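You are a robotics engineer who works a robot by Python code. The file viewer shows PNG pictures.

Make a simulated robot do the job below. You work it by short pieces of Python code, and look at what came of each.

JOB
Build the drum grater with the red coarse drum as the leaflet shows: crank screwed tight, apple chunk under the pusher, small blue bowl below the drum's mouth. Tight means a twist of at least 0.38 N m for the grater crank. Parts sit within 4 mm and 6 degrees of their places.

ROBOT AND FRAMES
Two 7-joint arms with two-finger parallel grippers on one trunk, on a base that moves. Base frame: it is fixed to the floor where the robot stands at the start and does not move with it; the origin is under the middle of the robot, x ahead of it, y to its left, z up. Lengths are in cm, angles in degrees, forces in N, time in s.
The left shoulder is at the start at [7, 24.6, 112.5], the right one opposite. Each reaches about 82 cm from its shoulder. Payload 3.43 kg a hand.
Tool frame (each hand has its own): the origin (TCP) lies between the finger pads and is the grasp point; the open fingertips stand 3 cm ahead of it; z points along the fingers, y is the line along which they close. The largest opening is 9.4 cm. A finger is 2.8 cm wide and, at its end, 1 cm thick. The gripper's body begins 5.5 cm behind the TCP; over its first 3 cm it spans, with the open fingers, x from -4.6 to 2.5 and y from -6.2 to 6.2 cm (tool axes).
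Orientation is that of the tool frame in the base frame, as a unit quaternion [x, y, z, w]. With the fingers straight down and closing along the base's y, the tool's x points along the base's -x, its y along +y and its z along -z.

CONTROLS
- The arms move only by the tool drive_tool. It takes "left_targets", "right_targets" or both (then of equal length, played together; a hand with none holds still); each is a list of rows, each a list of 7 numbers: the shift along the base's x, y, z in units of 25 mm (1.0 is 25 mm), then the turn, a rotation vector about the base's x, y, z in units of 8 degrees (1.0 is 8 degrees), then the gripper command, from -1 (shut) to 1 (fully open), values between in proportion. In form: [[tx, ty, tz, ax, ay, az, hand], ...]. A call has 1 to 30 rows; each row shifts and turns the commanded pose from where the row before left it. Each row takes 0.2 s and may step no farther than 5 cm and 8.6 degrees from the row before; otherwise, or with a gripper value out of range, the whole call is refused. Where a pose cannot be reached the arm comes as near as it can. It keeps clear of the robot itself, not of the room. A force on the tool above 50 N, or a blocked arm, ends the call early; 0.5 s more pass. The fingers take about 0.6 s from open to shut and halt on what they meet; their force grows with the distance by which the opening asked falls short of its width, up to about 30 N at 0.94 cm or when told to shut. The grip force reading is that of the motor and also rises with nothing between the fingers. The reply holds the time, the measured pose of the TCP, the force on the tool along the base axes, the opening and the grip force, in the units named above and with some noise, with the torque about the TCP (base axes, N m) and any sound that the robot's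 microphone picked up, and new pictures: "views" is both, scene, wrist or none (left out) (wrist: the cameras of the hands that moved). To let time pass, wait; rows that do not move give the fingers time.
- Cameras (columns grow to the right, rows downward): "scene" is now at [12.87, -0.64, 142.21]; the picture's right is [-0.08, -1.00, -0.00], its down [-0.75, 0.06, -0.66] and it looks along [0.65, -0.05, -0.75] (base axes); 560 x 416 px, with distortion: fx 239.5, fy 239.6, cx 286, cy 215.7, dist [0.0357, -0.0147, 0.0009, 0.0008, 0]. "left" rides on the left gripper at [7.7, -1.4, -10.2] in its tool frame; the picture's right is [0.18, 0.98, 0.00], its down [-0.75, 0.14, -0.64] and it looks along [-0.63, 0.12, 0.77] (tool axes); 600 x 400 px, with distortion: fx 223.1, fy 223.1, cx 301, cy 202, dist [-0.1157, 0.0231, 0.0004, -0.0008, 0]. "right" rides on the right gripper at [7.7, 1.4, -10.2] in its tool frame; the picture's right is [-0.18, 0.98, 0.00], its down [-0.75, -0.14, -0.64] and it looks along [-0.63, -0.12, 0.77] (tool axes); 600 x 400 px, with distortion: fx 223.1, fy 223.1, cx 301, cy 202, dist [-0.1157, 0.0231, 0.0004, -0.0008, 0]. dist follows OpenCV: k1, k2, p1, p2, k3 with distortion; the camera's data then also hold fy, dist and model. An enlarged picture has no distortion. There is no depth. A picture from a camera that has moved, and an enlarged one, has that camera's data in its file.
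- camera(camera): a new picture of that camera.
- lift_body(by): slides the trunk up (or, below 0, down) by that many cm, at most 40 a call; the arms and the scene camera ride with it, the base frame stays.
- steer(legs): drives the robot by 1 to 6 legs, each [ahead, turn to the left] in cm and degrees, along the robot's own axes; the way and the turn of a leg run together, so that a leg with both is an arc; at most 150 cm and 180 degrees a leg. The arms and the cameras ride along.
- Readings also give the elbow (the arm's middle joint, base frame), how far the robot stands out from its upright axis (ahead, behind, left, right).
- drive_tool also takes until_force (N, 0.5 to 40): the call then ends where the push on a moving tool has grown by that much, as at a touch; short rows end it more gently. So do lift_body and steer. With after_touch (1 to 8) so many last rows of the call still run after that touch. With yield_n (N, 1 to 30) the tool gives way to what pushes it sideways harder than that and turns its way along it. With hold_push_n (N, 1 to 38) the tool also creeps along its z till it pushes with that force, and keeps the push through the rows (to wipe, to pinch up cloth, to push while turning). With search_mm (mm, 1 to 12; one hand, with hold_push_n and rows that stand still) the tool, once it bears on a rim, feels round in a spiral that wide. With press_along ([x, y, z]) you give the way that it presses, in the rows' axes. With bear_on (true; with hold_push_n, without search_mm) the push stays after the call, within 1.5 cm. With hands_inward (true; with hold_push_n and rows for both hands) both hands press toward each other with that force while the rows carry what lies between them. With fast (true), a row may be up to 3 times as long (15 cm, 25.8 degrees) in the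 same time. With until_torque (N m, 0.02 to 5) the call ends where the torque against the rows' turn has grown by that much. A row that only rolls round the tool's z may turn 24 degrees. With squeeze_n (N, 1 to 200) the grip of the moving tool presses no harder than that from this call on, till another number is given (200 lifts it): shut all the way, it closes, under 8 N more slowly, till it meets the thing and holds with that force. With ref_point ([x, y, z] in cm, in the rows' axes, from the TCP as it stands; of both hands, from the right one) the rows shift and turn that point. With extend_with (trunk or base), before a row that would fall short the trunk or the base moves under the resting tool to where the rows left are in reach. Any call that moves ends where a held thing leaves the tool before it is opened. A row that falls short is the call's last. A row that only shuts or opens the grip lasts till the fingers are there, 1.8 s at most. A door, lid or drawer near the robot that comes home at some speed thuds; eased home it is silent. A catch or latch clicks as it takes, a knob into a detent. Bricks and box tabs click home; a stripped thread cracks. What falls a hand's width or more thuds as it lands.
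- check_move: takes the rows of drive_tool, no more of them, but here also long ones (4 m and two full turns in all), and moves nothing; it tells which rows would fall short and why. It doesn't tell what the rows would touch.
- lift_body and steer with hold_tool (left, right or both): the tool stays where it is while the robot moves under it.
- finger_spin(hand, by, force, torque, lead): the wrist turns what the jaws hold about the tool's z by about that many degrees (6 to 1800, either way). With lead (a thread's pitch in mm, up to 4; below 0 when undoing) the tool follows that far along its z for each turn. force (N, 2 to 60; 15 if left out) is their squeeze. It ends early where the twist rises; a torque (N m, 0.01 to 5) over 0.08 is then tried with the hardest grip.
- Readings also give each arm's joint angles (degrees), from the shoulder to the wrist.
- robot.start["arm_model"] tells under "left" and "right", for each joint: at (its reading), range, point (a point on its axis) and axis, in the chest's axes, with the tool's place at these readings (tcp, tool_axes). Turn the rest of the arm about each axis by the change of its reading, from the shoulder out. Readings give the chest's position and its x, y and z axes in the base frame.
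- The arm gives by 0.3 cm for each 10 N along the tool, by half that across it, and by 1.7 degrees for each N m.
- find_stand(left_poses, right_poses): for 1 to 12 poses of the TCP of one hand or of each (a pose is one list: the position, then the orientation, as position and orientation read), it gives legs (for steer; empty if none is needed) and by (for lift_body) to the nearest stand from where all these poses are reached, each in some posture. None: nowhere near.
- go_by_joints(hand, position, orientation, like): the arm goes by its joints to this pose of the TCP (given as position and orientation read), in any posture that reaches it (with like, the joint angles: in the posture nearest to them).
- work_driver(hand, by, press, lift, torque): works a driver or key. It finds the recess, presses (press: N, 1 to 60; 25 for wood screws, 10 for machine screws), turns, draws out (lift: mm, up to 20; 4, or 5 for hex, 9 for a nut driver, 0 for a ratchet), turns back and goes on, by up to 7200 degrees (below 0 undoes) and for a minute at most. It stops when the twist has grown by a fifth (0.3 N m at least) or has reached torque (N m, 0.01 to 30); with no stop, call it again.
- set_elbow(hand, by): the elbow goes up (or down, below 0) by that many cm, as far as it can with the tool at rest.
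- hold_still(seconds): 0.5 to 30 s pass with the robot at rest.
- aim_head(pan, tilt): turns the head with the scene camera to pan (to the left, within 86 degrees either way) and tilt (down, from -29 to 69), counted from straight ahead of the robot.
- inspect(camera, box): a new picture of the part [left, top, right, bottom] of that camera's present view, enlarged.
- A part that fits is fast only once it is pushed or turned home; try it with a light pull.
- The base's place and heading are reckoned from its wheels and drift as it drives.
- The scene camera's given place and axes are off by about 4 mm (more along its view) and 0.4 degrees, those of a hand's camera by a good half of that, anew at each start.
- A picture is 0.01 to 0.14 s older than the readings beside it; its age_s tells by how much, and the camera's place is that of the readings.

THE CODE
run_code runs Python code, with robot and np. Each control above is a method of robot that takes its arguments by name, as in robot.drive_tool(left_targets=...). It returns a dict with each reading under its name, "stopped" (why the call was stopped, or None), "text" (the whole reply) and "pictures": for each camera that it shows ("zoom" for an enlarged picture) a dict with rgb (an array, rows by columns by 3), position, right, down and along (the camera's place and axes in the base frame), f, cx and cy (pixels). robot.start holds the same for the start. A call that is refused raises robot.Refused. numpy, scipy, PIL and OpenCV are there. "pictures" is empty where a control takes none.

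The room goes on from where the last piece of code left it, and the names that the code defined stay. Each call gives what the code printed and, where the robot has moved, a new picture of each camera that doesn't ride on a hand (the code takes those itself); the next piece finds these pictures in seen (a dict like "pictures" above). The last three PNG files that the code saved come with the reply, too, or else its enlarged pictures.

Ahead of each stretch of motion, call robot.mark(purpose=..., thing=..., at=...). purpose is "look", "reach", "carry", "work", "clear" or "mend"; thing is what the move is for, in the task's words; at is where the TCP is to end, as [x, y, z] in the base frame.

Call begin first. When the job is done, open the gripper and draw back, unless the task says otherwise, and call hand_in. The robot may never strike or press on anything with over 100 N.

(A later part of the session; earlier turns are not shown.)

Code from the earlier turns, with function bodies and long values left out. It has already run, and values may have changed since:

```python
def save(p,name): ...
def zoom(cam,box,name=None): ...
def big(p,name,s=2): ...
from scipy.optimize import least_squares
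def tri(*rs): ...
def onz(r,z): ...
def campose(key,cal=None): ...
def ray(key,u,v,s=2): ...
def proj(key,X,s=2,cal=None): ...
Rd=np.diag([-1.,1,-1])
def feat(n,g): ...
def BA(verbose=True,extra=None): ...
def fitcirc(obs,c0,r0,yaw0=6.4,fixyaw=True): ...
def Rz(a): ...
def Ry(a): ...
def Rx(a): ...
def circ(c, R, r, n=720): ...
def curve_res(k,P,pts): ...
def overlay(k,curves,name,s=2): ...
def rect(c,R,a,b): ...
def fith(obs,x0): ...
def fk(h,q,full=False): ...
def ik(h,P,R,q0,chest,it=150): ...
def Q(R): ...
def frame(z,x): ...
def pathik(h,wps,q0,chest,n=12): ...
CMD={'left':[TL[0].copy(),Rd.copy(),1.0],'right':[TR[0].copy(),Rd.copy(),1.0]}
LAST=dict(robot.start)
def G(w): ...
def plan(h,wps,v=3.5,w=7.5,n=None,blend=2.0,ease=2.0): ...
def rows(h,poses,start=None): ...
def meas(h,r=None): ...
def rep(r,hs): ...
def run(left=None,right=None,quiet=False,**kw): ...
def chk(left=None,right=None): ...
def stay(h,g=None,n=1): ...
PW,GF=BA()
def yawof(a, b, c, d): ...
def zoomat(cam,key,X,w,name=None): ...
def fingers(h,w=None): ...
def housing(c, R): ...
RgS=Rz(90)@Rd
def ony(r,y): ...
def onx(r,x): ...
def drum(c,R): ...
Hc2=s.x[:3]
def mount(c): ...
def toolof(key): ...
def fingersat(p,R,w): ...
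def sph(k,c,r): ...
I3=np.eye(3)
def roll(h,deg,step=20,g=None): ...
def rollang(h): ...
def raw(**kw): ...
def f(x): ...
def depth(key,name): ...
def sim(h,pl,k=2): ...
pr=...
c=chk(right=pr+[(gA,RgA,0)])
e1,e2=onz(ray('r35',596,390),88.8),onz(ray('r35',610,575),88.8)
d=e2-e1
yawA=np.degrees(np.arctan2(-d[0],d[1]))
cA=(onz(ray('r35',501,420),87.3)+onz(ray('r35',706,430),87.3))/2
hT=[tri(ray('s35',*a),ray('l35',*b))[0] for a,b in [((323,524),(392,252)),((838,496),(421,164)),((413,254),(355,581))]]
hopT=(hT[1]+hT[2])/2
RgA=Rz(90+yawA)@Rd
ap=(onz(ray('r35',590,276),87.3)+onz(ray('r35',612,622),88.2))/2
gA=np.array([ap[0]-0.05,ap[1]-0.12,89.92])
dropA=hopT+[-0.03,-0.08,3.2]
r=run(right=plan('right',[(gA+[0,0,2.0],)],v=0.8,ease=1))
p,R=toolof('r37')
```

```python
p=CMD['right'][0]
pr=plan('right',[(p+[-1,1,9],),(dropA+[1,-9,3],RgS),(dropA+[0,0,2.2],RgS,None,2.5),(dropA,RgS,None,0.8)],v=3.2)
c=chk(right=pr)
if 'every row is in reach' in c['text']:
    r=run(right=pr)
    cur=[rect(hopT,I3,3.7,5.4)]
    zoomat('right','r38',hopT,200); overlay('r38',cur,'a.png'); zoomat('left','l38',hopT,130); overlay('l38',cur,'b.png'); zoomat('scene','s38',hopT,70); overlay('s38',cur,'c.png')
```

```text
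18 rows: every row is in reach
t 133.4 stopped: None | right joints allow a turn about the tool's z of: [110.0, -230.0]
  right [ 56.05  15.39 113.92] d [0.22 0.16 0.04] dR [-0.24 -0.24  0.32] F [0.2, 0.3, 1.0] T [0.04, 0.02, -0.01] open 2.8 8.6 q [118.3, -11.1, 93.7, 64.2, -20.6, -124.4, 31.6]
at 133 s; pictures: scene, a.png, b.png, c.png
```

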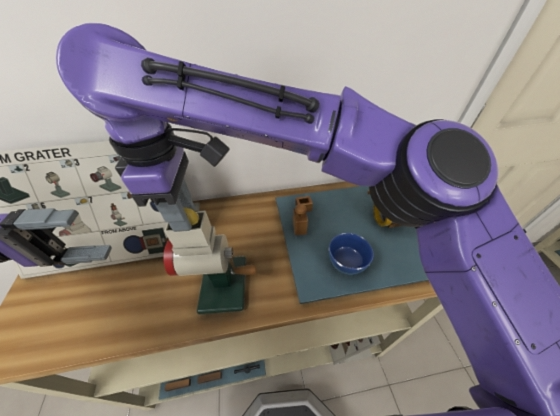

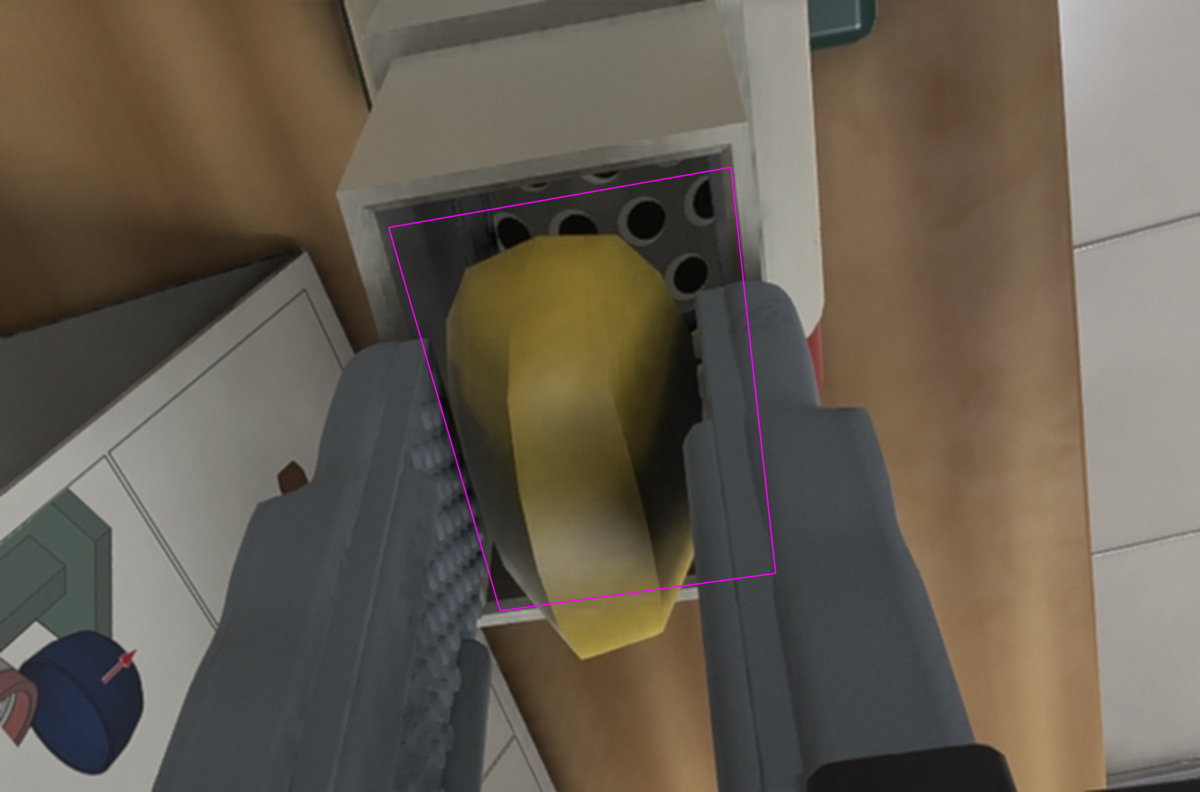

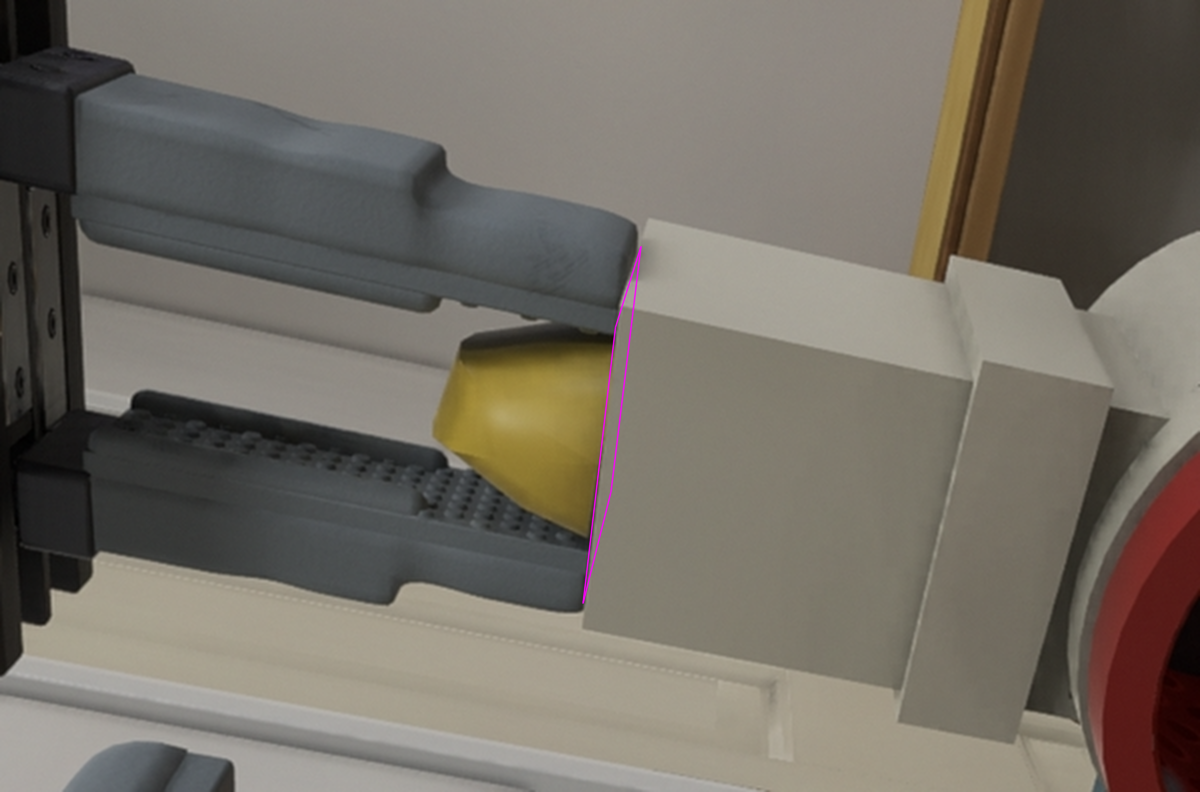

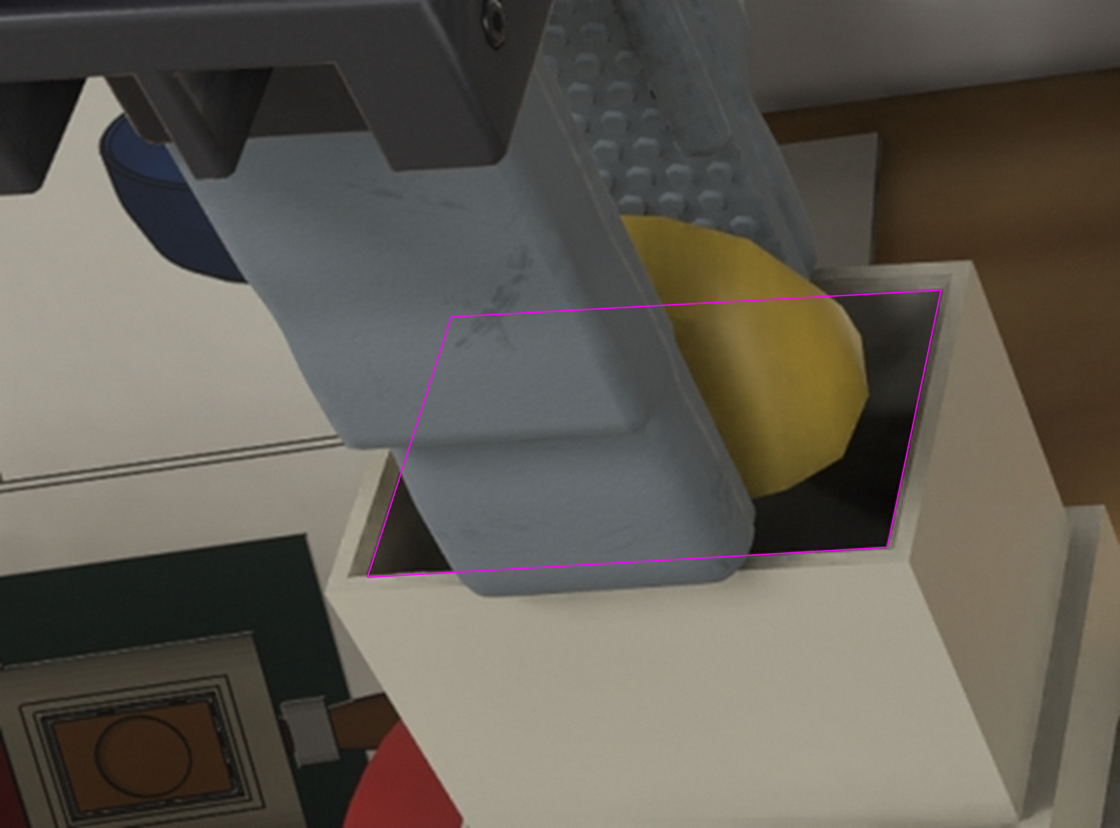

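```python
p=CMD['right'][0]+[-0.05,-0.15,-0.05]
r=run(right=[(p,RgS,-1.0),(p,RgS,-1.0),(p,RgS,G(4.2))],squeeze_n=200); print(r['text'][-300:])
zoomat('right','r39',hopT,200); overlay('r39',[rect(np.array([55.84,15.3,103.7]),I3,2.8,4.6)],'a.png')
print('pusher',PW['pu1'],PW['pu2'])
pk=np.array([71.5,-7.2,93])
zoomat('scene','s39',pk,55,'b.png')
```

```text
t 134.2 stopped: None | left_mean force: [0.01, -0.24, 0.03] | right_mean force: [0.24, 0.98, 2.47] | right joints allow a turn about the tool's z of: [110.0, -230.0]
  right [ 56.04  15.18 113.79] d [ 0.26  0.1  -0.04] dR [ 0.08 -0.08  0.32] F [0.9, -0.1, 2.6] T [0.04, 0.07, -0.04] open 4.23 0.2 q [118.3, -10.5, 93.6, 64.8, -20.6, -124.1, 31.6]
 the tool's z of: [110.0, -230.0]
trunk travel left (down, up): [-70.5, 13.5]
robot x, y, heading: [15.34, 0.25, 0.1]
stands out: [46.6, 27.2, 59.2, 30.9]
chest position: [15.35, -0.12, 112.48]
chest axes: [[1.0, -0.0001, 0.0], [0.0001, 1.0, -0.0002], [0.0, 0.0002, 1.0]]
head pan, tilt: [-4.6, 49.0]
pusher [69.1  -8.91 92.86] [69.01 -5.68 92.9 ]
at 134 s; pictures: scene, a.png, b.png
```

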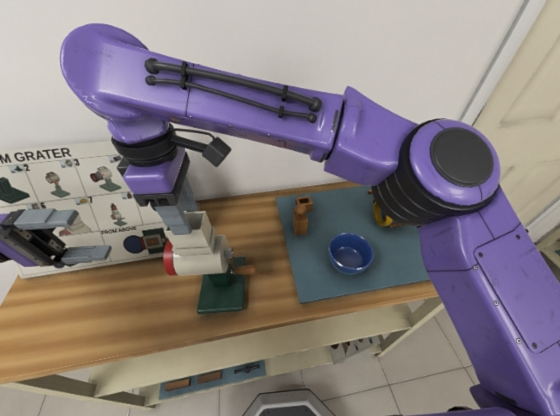

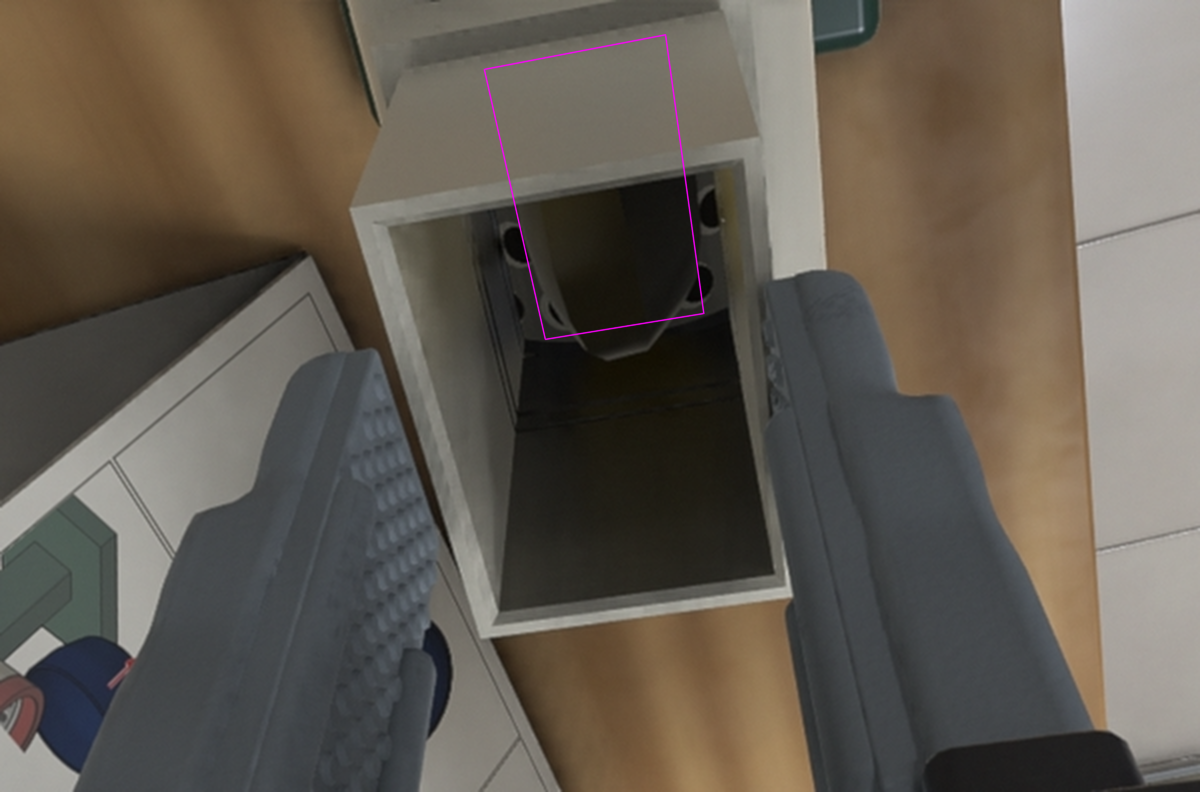

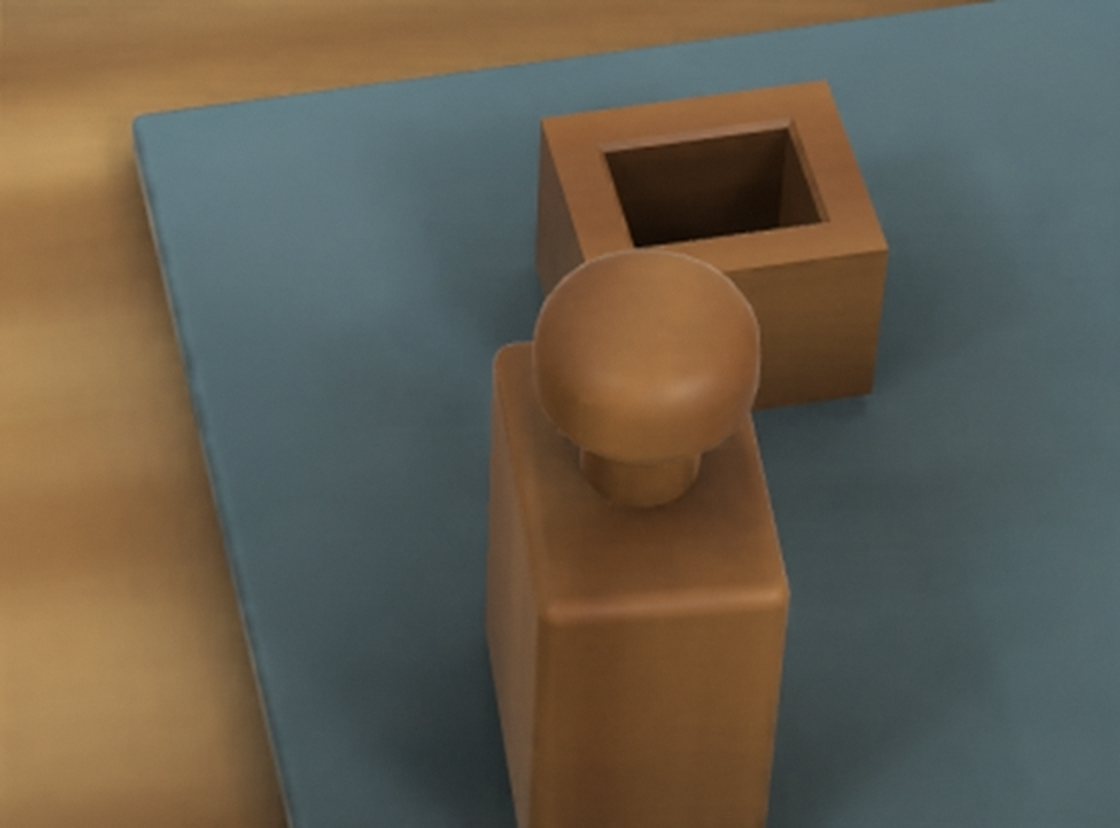

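```python
CMD['right'][0]=CMD['right'][0]+[0.12,0.08,0]
pc=np.array([71.55,-7.23,92.95]); yawU=1.6; RgU=Rz(90+yawU)@Rd; gU=pc+[0,0,3.8]
p=CMD['right'][0]
pr=plan('right',[(p+[0,0,2.5],None,G(4.4),1.5),(p+[3,-8,2.5],None,G(5.2)),(gU+[0,0,9],RgU,G(5.2)),(gU+[0,0,4],RgU,G(5.2),2)])
c=chk(right=pr+[(gU,RgU,0),(gU+[-5,5,20],Rz(50)@Rd,0),(hopT+[0,0,12.5],Rd,0)])
if 'every row is in reach' in c['text']:
    robot.mark(purpose='reach',thing='pusher',at=gU.tolist())
    r=run(right=pr)
    zoomat('right','r40',pc,230); p,R=toolof('r40'); print(p-CMD['right'][0])
    def pusher(c,R): return [rect(c,R,5.0,3.3),rect(c-R[:,2]*6.2,R,5.0,3.3),circ(c+R[:,2]*2.1,R@Rx(90),1.5)]
    overlay('r40',pusher(pc,Rz(yawU))+fingersat(p,R,5.4),'a.png')
    overlay('l2_post',pusher(pc,Rz(yawU)),'b.png')
```

```text
18 rows: right hand would fall short: row 18 (row 18: the arm would meet the robot's body; short by 2.3 cm and 5.0 degrees; the last pose is in reach with the trunk moved by 5.0 cm; with extend_with the robot looks for a place from which the rows are in reach)
at 134 s; pictures: scene
```

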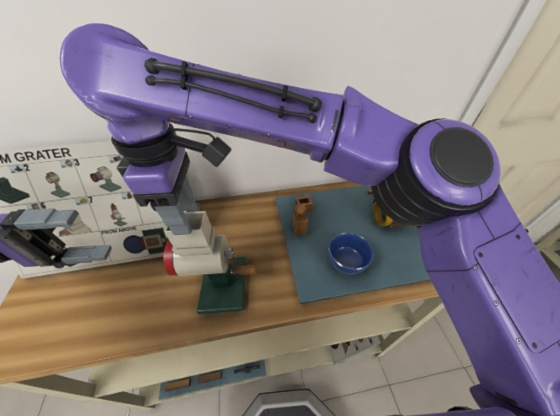

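```python
robot.mark(purpose='reach',thing='pusher',at=gU.tolist())
r=run(right=pr)
zoomat('right','r40',pc,230); p,R=toolof('r40'); print(p-CMD['right'][0])
def pusher(c,R): return [rect(c,R,5.0,3.3),rect(c-R[:,2]*6.2,R,5.0,3.3),circ(c+R[:,2]*2.1,R@Rx(90),1.5)]
overlay('r40',pusher(pc,Rz(yawU))+fingersat(p,R,5.4),'a.png')
overlay('l2_post',pusher(pc,Rz(yawU)),'b.png')
```

```text
t 137.7 stopped: None | right joints allow a turn about the tool's z of: [220.0, -200.0]
  right [ 71.4   -7.26 100.59] d [-0.15 -0.03 -0.16] dR [-0.24 -0.25  0.34] F [-0.6, -0.2, -0.9] T [-0.01, 0.0, 0.01] open 5.1 0.0 q [94.6, 22.0, 95.5, 77.0, -46.3, -121.1, 5.0]
[-0.02  0.01  0.03]
at 138 s; pictures: scene, a.png, b.png
```

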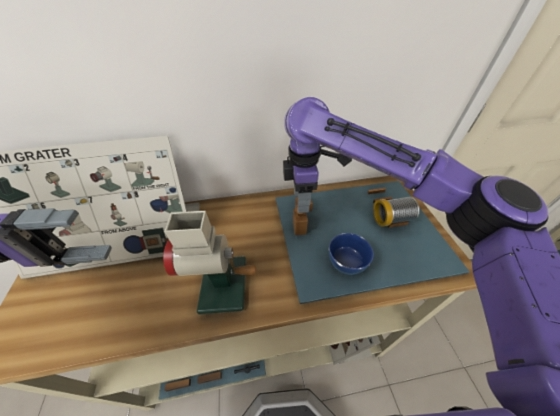

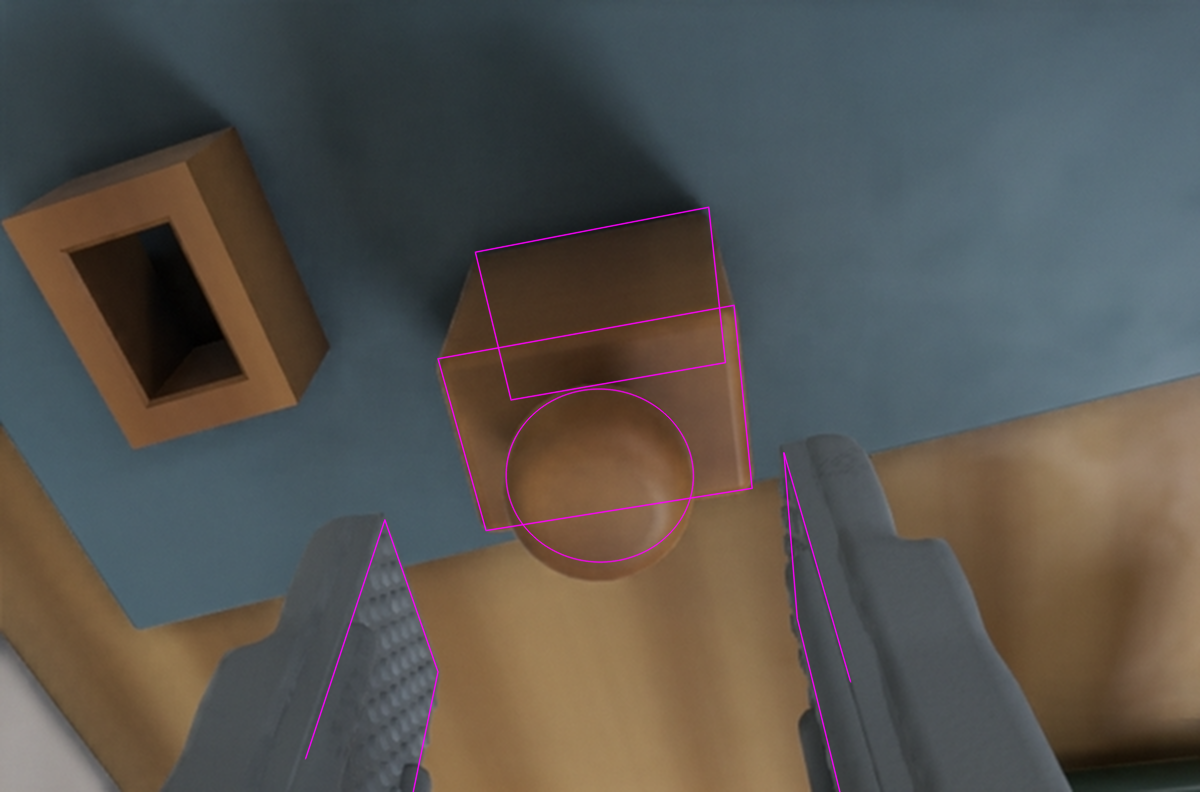

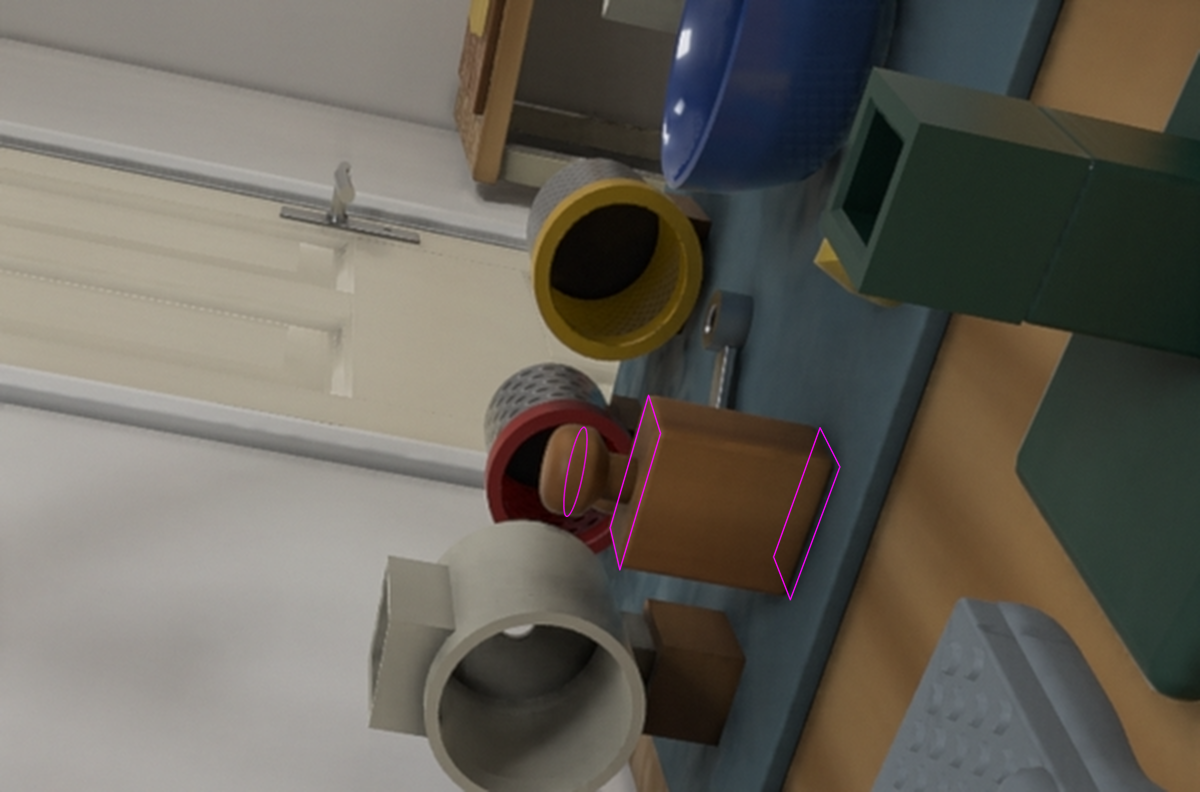

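```python
CMD['right'][1]=toolof('r40')[1]
gU=pc+[0.03,0.05,4.05]
r=run(right=plan('right',[(gU,RgU,G(4.4))],v=1.4)+[(gU,RgU,-1.0)])
preU=hopT+[0,0,10.2+1.0]
if 2.6<LAST['right_opening']<3.2:
    robot.mark(purpose='carry',thing='pusher',at=(preU-[0,0,6.2]).tolist())
    z0=LAST['chest position'][2]
    r=robot.lift_body(by=7); LAST.update(r)
    for h in CMD: CMD[h][0]=CMD[h][0]+[0,0,7]
    rep(r,['left','right']); print(r['chest position'])
    p=CMD['right'][0]
    pr=plan('right',[(p+[-2,2,9],Rz(70)@Rd),(preU+[4,-7,2],Rz(10)@Rd),(preU+[0,0,1.2],Rd,None,2.5),(preU,Rd,None,1)])
    c=chk(right=pr)
    if 'every row is in reach' in c['text']:
        r=run(right=pr)
        zoomat('right','r41',hopT,200); p,R=toolof('r41'); cur=pusher(p+R@[0,0,4.05],R@Rd@Rz(90))+[rect(hopT,I3,4.3,6.03)]
        overlay('r41',cur,'a.png'); zoomat('left','l41',hopT+[0,0,2],130); overlay('l41',cur,'b.png'); zoomat('scene','s41',hopT+[0,0,1],70); overlay('s41',cur,'c.png')
```

```text
t 139.5 stopped: None | right joints allow a turn about the tool's z of: [220.0, -200.0]
  right [71.56 -7.29 96.91] d [-0.02 -0.11 -0.09] dR [-0.25  0.24  0.18] F [0.3, -0.5, 0.0] T [0.01, -0.05, -0.01] open 2.86 29.5 q [89.8, 22.2, 95.7, 77.5, -51.7, -117.7, 3.2]
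t 141.0 stopped: None
  left [ 55.9   34.95 114.96] d [ 0.1  -0.05 -0.04] dR [-0.16  0.16  0.16] F [0.4, 0.0, 0.2] T [0.03, -0.01, 0.02] open 8.96 0.1 q [162.0, 48.4, -24.1, 100.2, 79.2, -120.7, -1.6]
  right [ 71.54  -7.24 103.97] d [-0.04 -0.06 -0.03] dR [-0.17  0.32  0.18] F [0.3, -0.4, -1.6] T [-0.01, -0.02, 0.0] open 2.86 30.5 q [89.9, 22.3, 95.9, 77.6, -51.4, -118.1, 3.3]
[15.21, -0.05, 119.49]
18 rows: every row is in reach
t 145.1 stopped: None | right joints allow a turn about the tool's z of: [40.0, -320.0]
  right [ 55.71  15.18 121.74] d [-0.15 -0.13 -0.14] dR [0.34 0.23 0.11] F [0.0, -0.1, -1.2] T [-0.02, 0.01, -0.02] open 2.86 29.8 q [132.4, -11.8, 77.5, 63.6, -7.2, -111.3, 107.5]
at 145 s; pictures: scene, a.png, b.png, c.png
```

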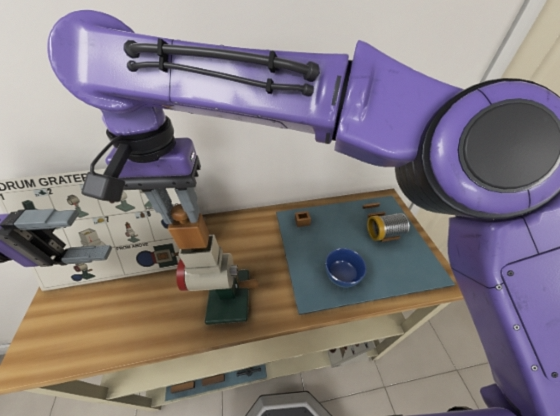

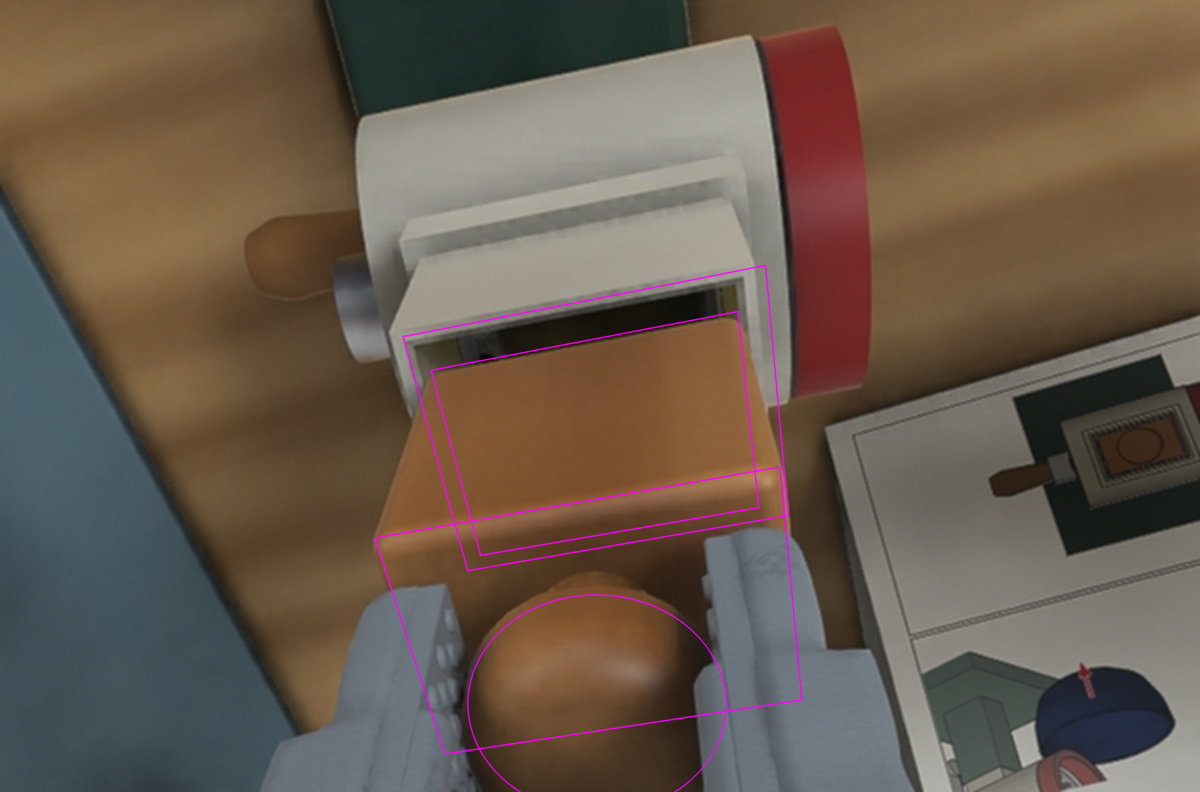

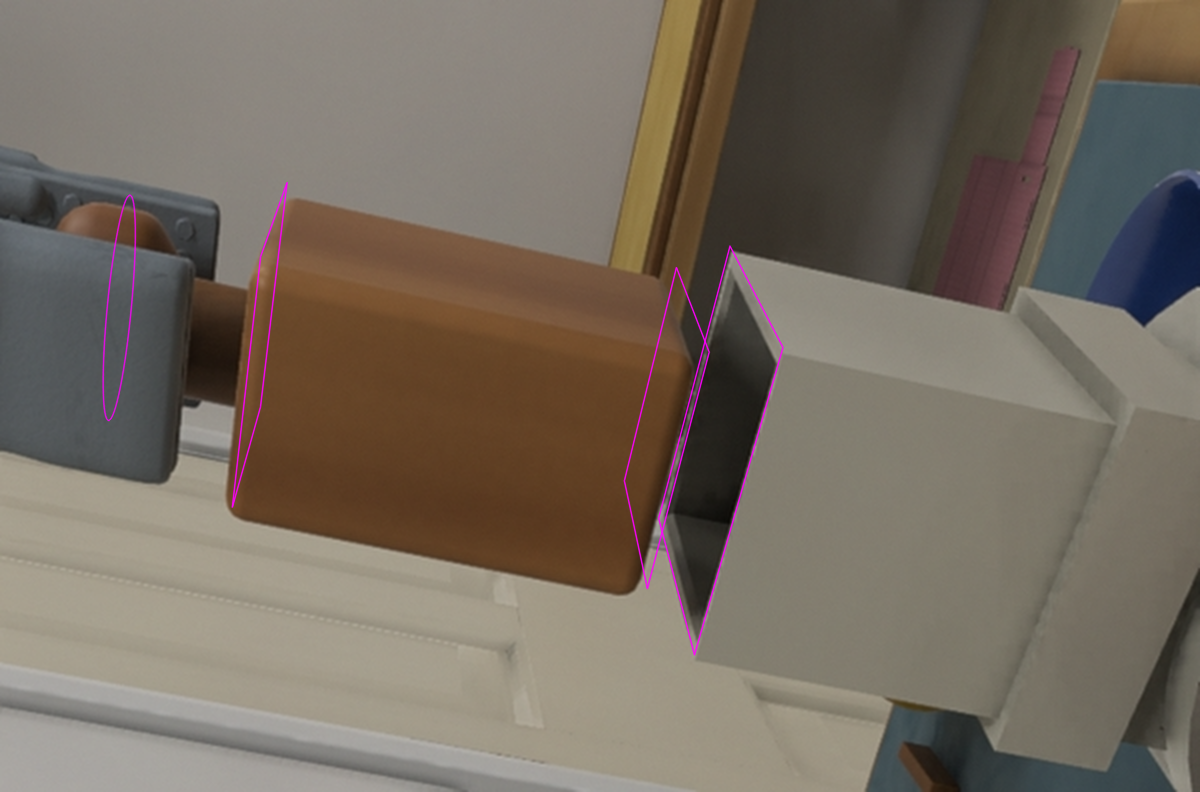

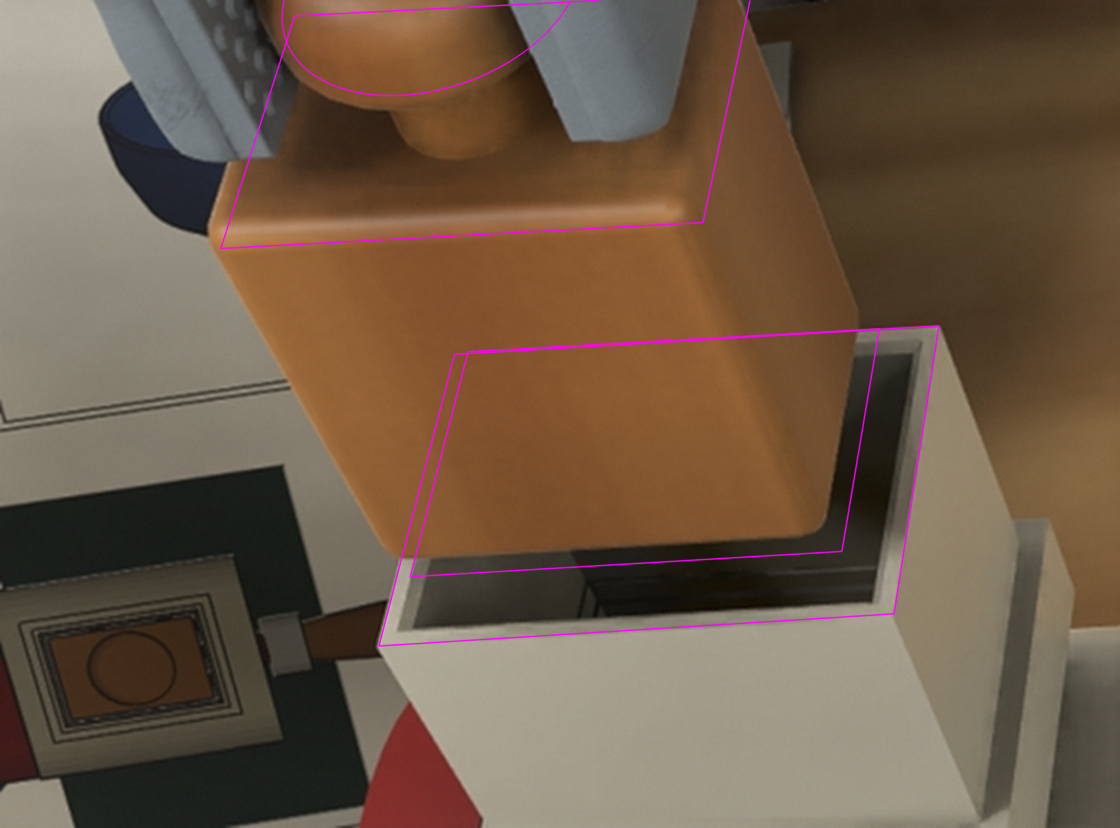

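```python
p,R=toolof('r41'); print(p+R@[0,0,10.15])
def f(x):
    c=x[:3]; res=[]
    def edge(a,b): return np.linspace(c+np.array(a),c+np.array(b),50)
    e=0.07
    res+=curve_res('l41',edge([-1.65+e*.3,-2.5+e*2,0],[-1.65+e*.3,-2.5+e*2,6]),[(640,273),(480,239)])
    res+=curve_res('l41',edge([1.65-e*.3,2.5-e*2,0],[1.65-e*.3,2.5-e*2,6]),[(605,592),(450,561)])
    res+=curve_res('l41',edge([-1.65,2.5-e*2,0],[1.65,2.5-e*2,0]),[(670,470)])
    res+=curve_res('s41',edge([-1.65+e,2.5-e,0],[-1.65+e,2.5-e,6]),[(375,532),(300,395)])
    res+=curve_res('s41',edge([1.65-e,-2.5+e,0],[1.65-e,-2.5+e,6]),[(850,283),(800,153)])
    return res
s=least_squares(f,hopT+[0,0,1],diff_step=1e-4); print(s.x,s.fun); off=hopT+[0.05,0,0]-s.x; print(off)
if np.abs(off[:2]).max()<0.4:
    p0=CMD['right'][0]+[off[0],off[1],0]
    r=run(right=plan('right',[(p0+[0,0,-0.6],None,None,.35),(p0+[0,0,-1.6],None,None,.35),(p0+[0,0,-5.2],None,None,.5),(p0+[0,0,-7.2],None,None,.2)],ease=1),until_force=4)
    print(p0)
    zoomat('left','l42',hopT+[0,0,0],150,'a.png'); zoomat('scene','s42',hopT+[0,0,0],70,'b.png')
```

```text
[ 55.73  15.27 111.62]
[ 55.87  15.44 111.65] [ 1.71  0.7  -3.16 -2.63  0.   -9.8  -4.59  6.87  8.57]
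[ 0.05 -0.13 -0.97]
t 149.4 stopped: stopped in row 19 (right hand): the force on the tool changed by as much as was asked; the commanded pose now lies on the row's line, as far along as the tool got | right joints allow a turn about the tool's z of: [50.0, -330.0] | stopped in row 19 (right hand): the force on the tool changed by as much as was asked; the commanded pose now lies on the row's line, as far along as the tool got
  right [ 55.94  15.06 115.77] d [0. 0. 0.] dR [0. 0. 0.] F [0.2, 0.2, 1.5] T [-0.01, -0.01, -0.02] open 2.86 29.6 q [128.4, -10.3, 74.8, 71.3, -15.4, -101.0, 105.2]
[ 55.91  15.18 121.88]
at 149 s; pictures: scene, a.png, b.png
```

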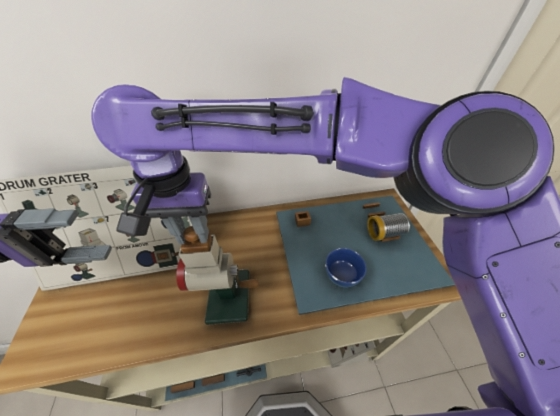

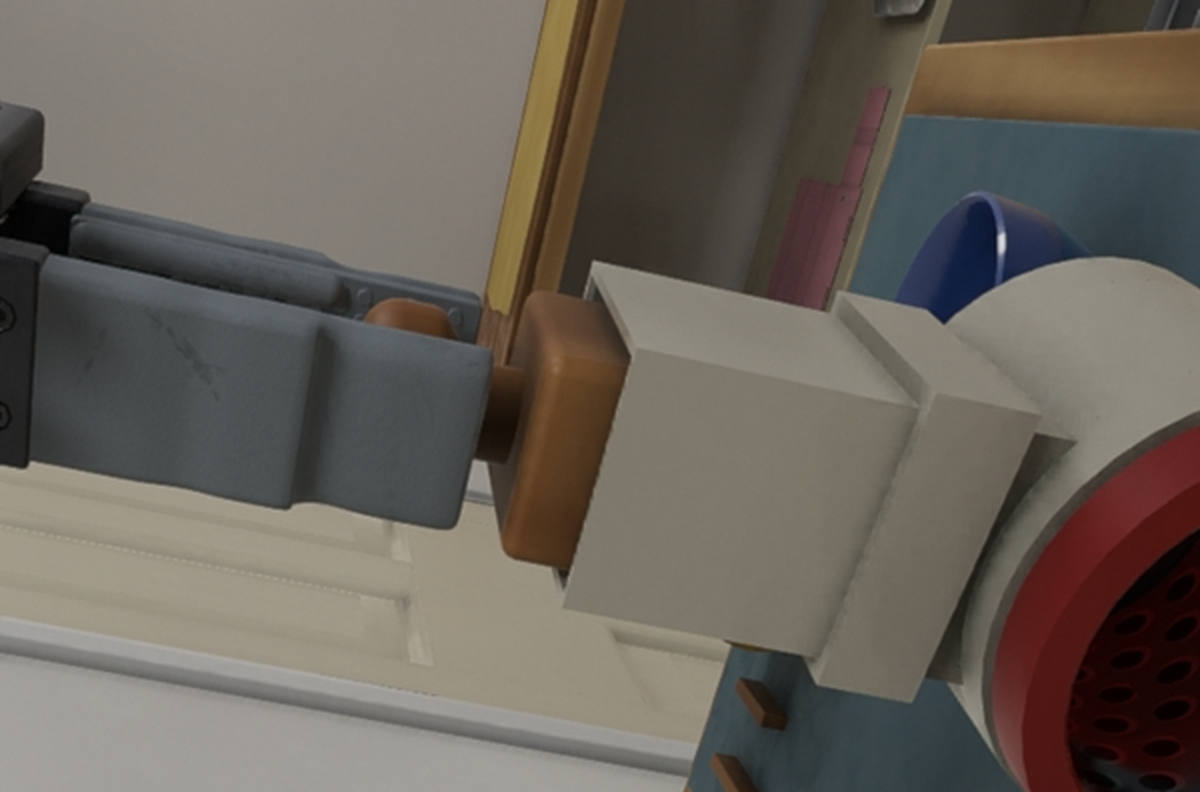

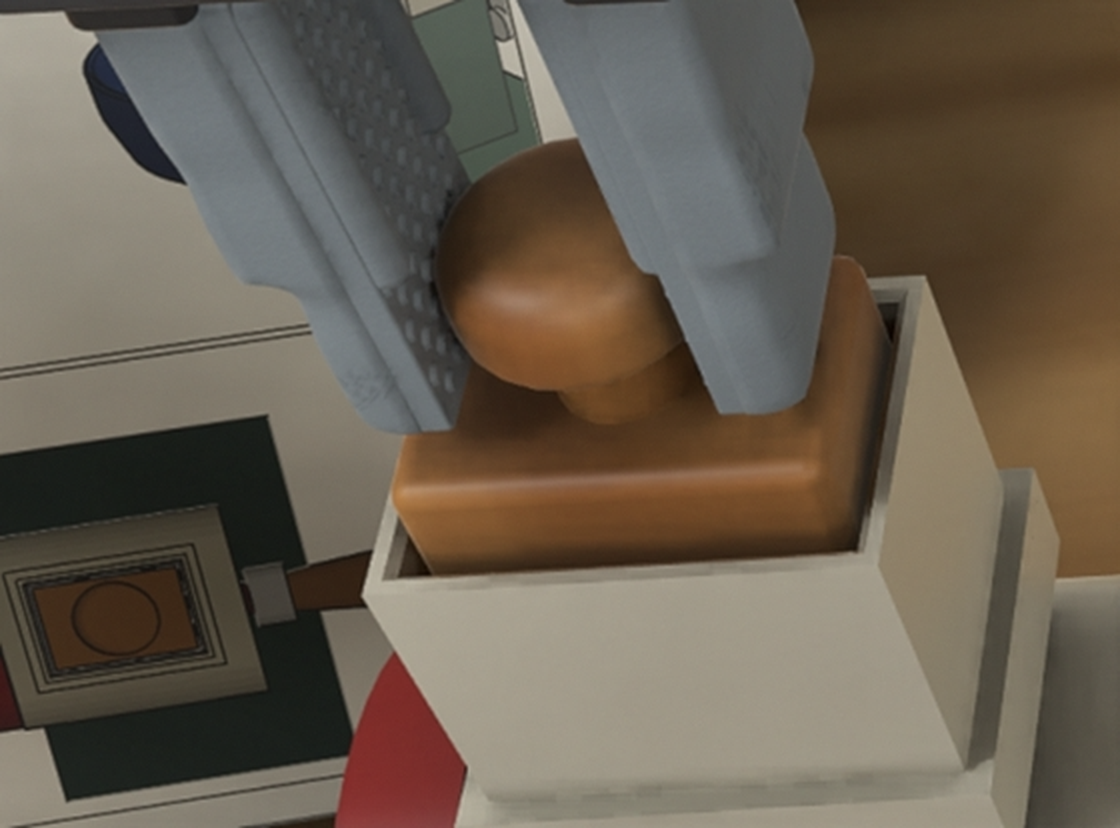

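```python
zoomat('scene','s43',[59.4,-18.4,90],70)
obs={'s_bowl':[(555,290),(620,190),(750,161),(900,208),(988,335),(930,435),(800,467),(640,422)],'r_mid':[(275,325),(350,197),(490,151),(630,192),(687,300),(620,422),(470,478),(330,431)],'l_w2':[(536,281),(541,370),(516,530),(468,630),(455,560),(480,400)]}
x,e=fith(obs,[59,-19,92,5.5]); print(x,e); bc=x[:3].copy()
prof=[(0,5.33),(1,5.2),(2,5.0),(3,4.7),(4,4.25),(5,3.6),(5.6,3.0)]
cur=[circ(bc-[0,0,d],Rx(90),rr) for d,rr in prof]
overlay('l_w2',cur,'a.png'); overlay('s43',cur,'b.png')
for pt in [(570,287),(605,298),(650,327),(680,350),(500,637),(540,637),(580,628),(625,617)]:
    o,d=ray('l_w2',*pt); t=((bc-o)[:2]@d[:2])/(d[:2]@d[:2]); P=o+d*t; print(round(bc[2]-P[2],2),round(np.linalg.norm((P-bc)[:2]),2))
```

```text
[ 59.38 -18.4   92.35   5.2 ] 4.336756166283343
1.04 5.16
2.16 5.05
3.71 4.49
4.79 4.02
1.13 5.29
2.38 5.07
3.59 4.59
4.94 4.02
at 149 s; pictures: a.png, b.png
```

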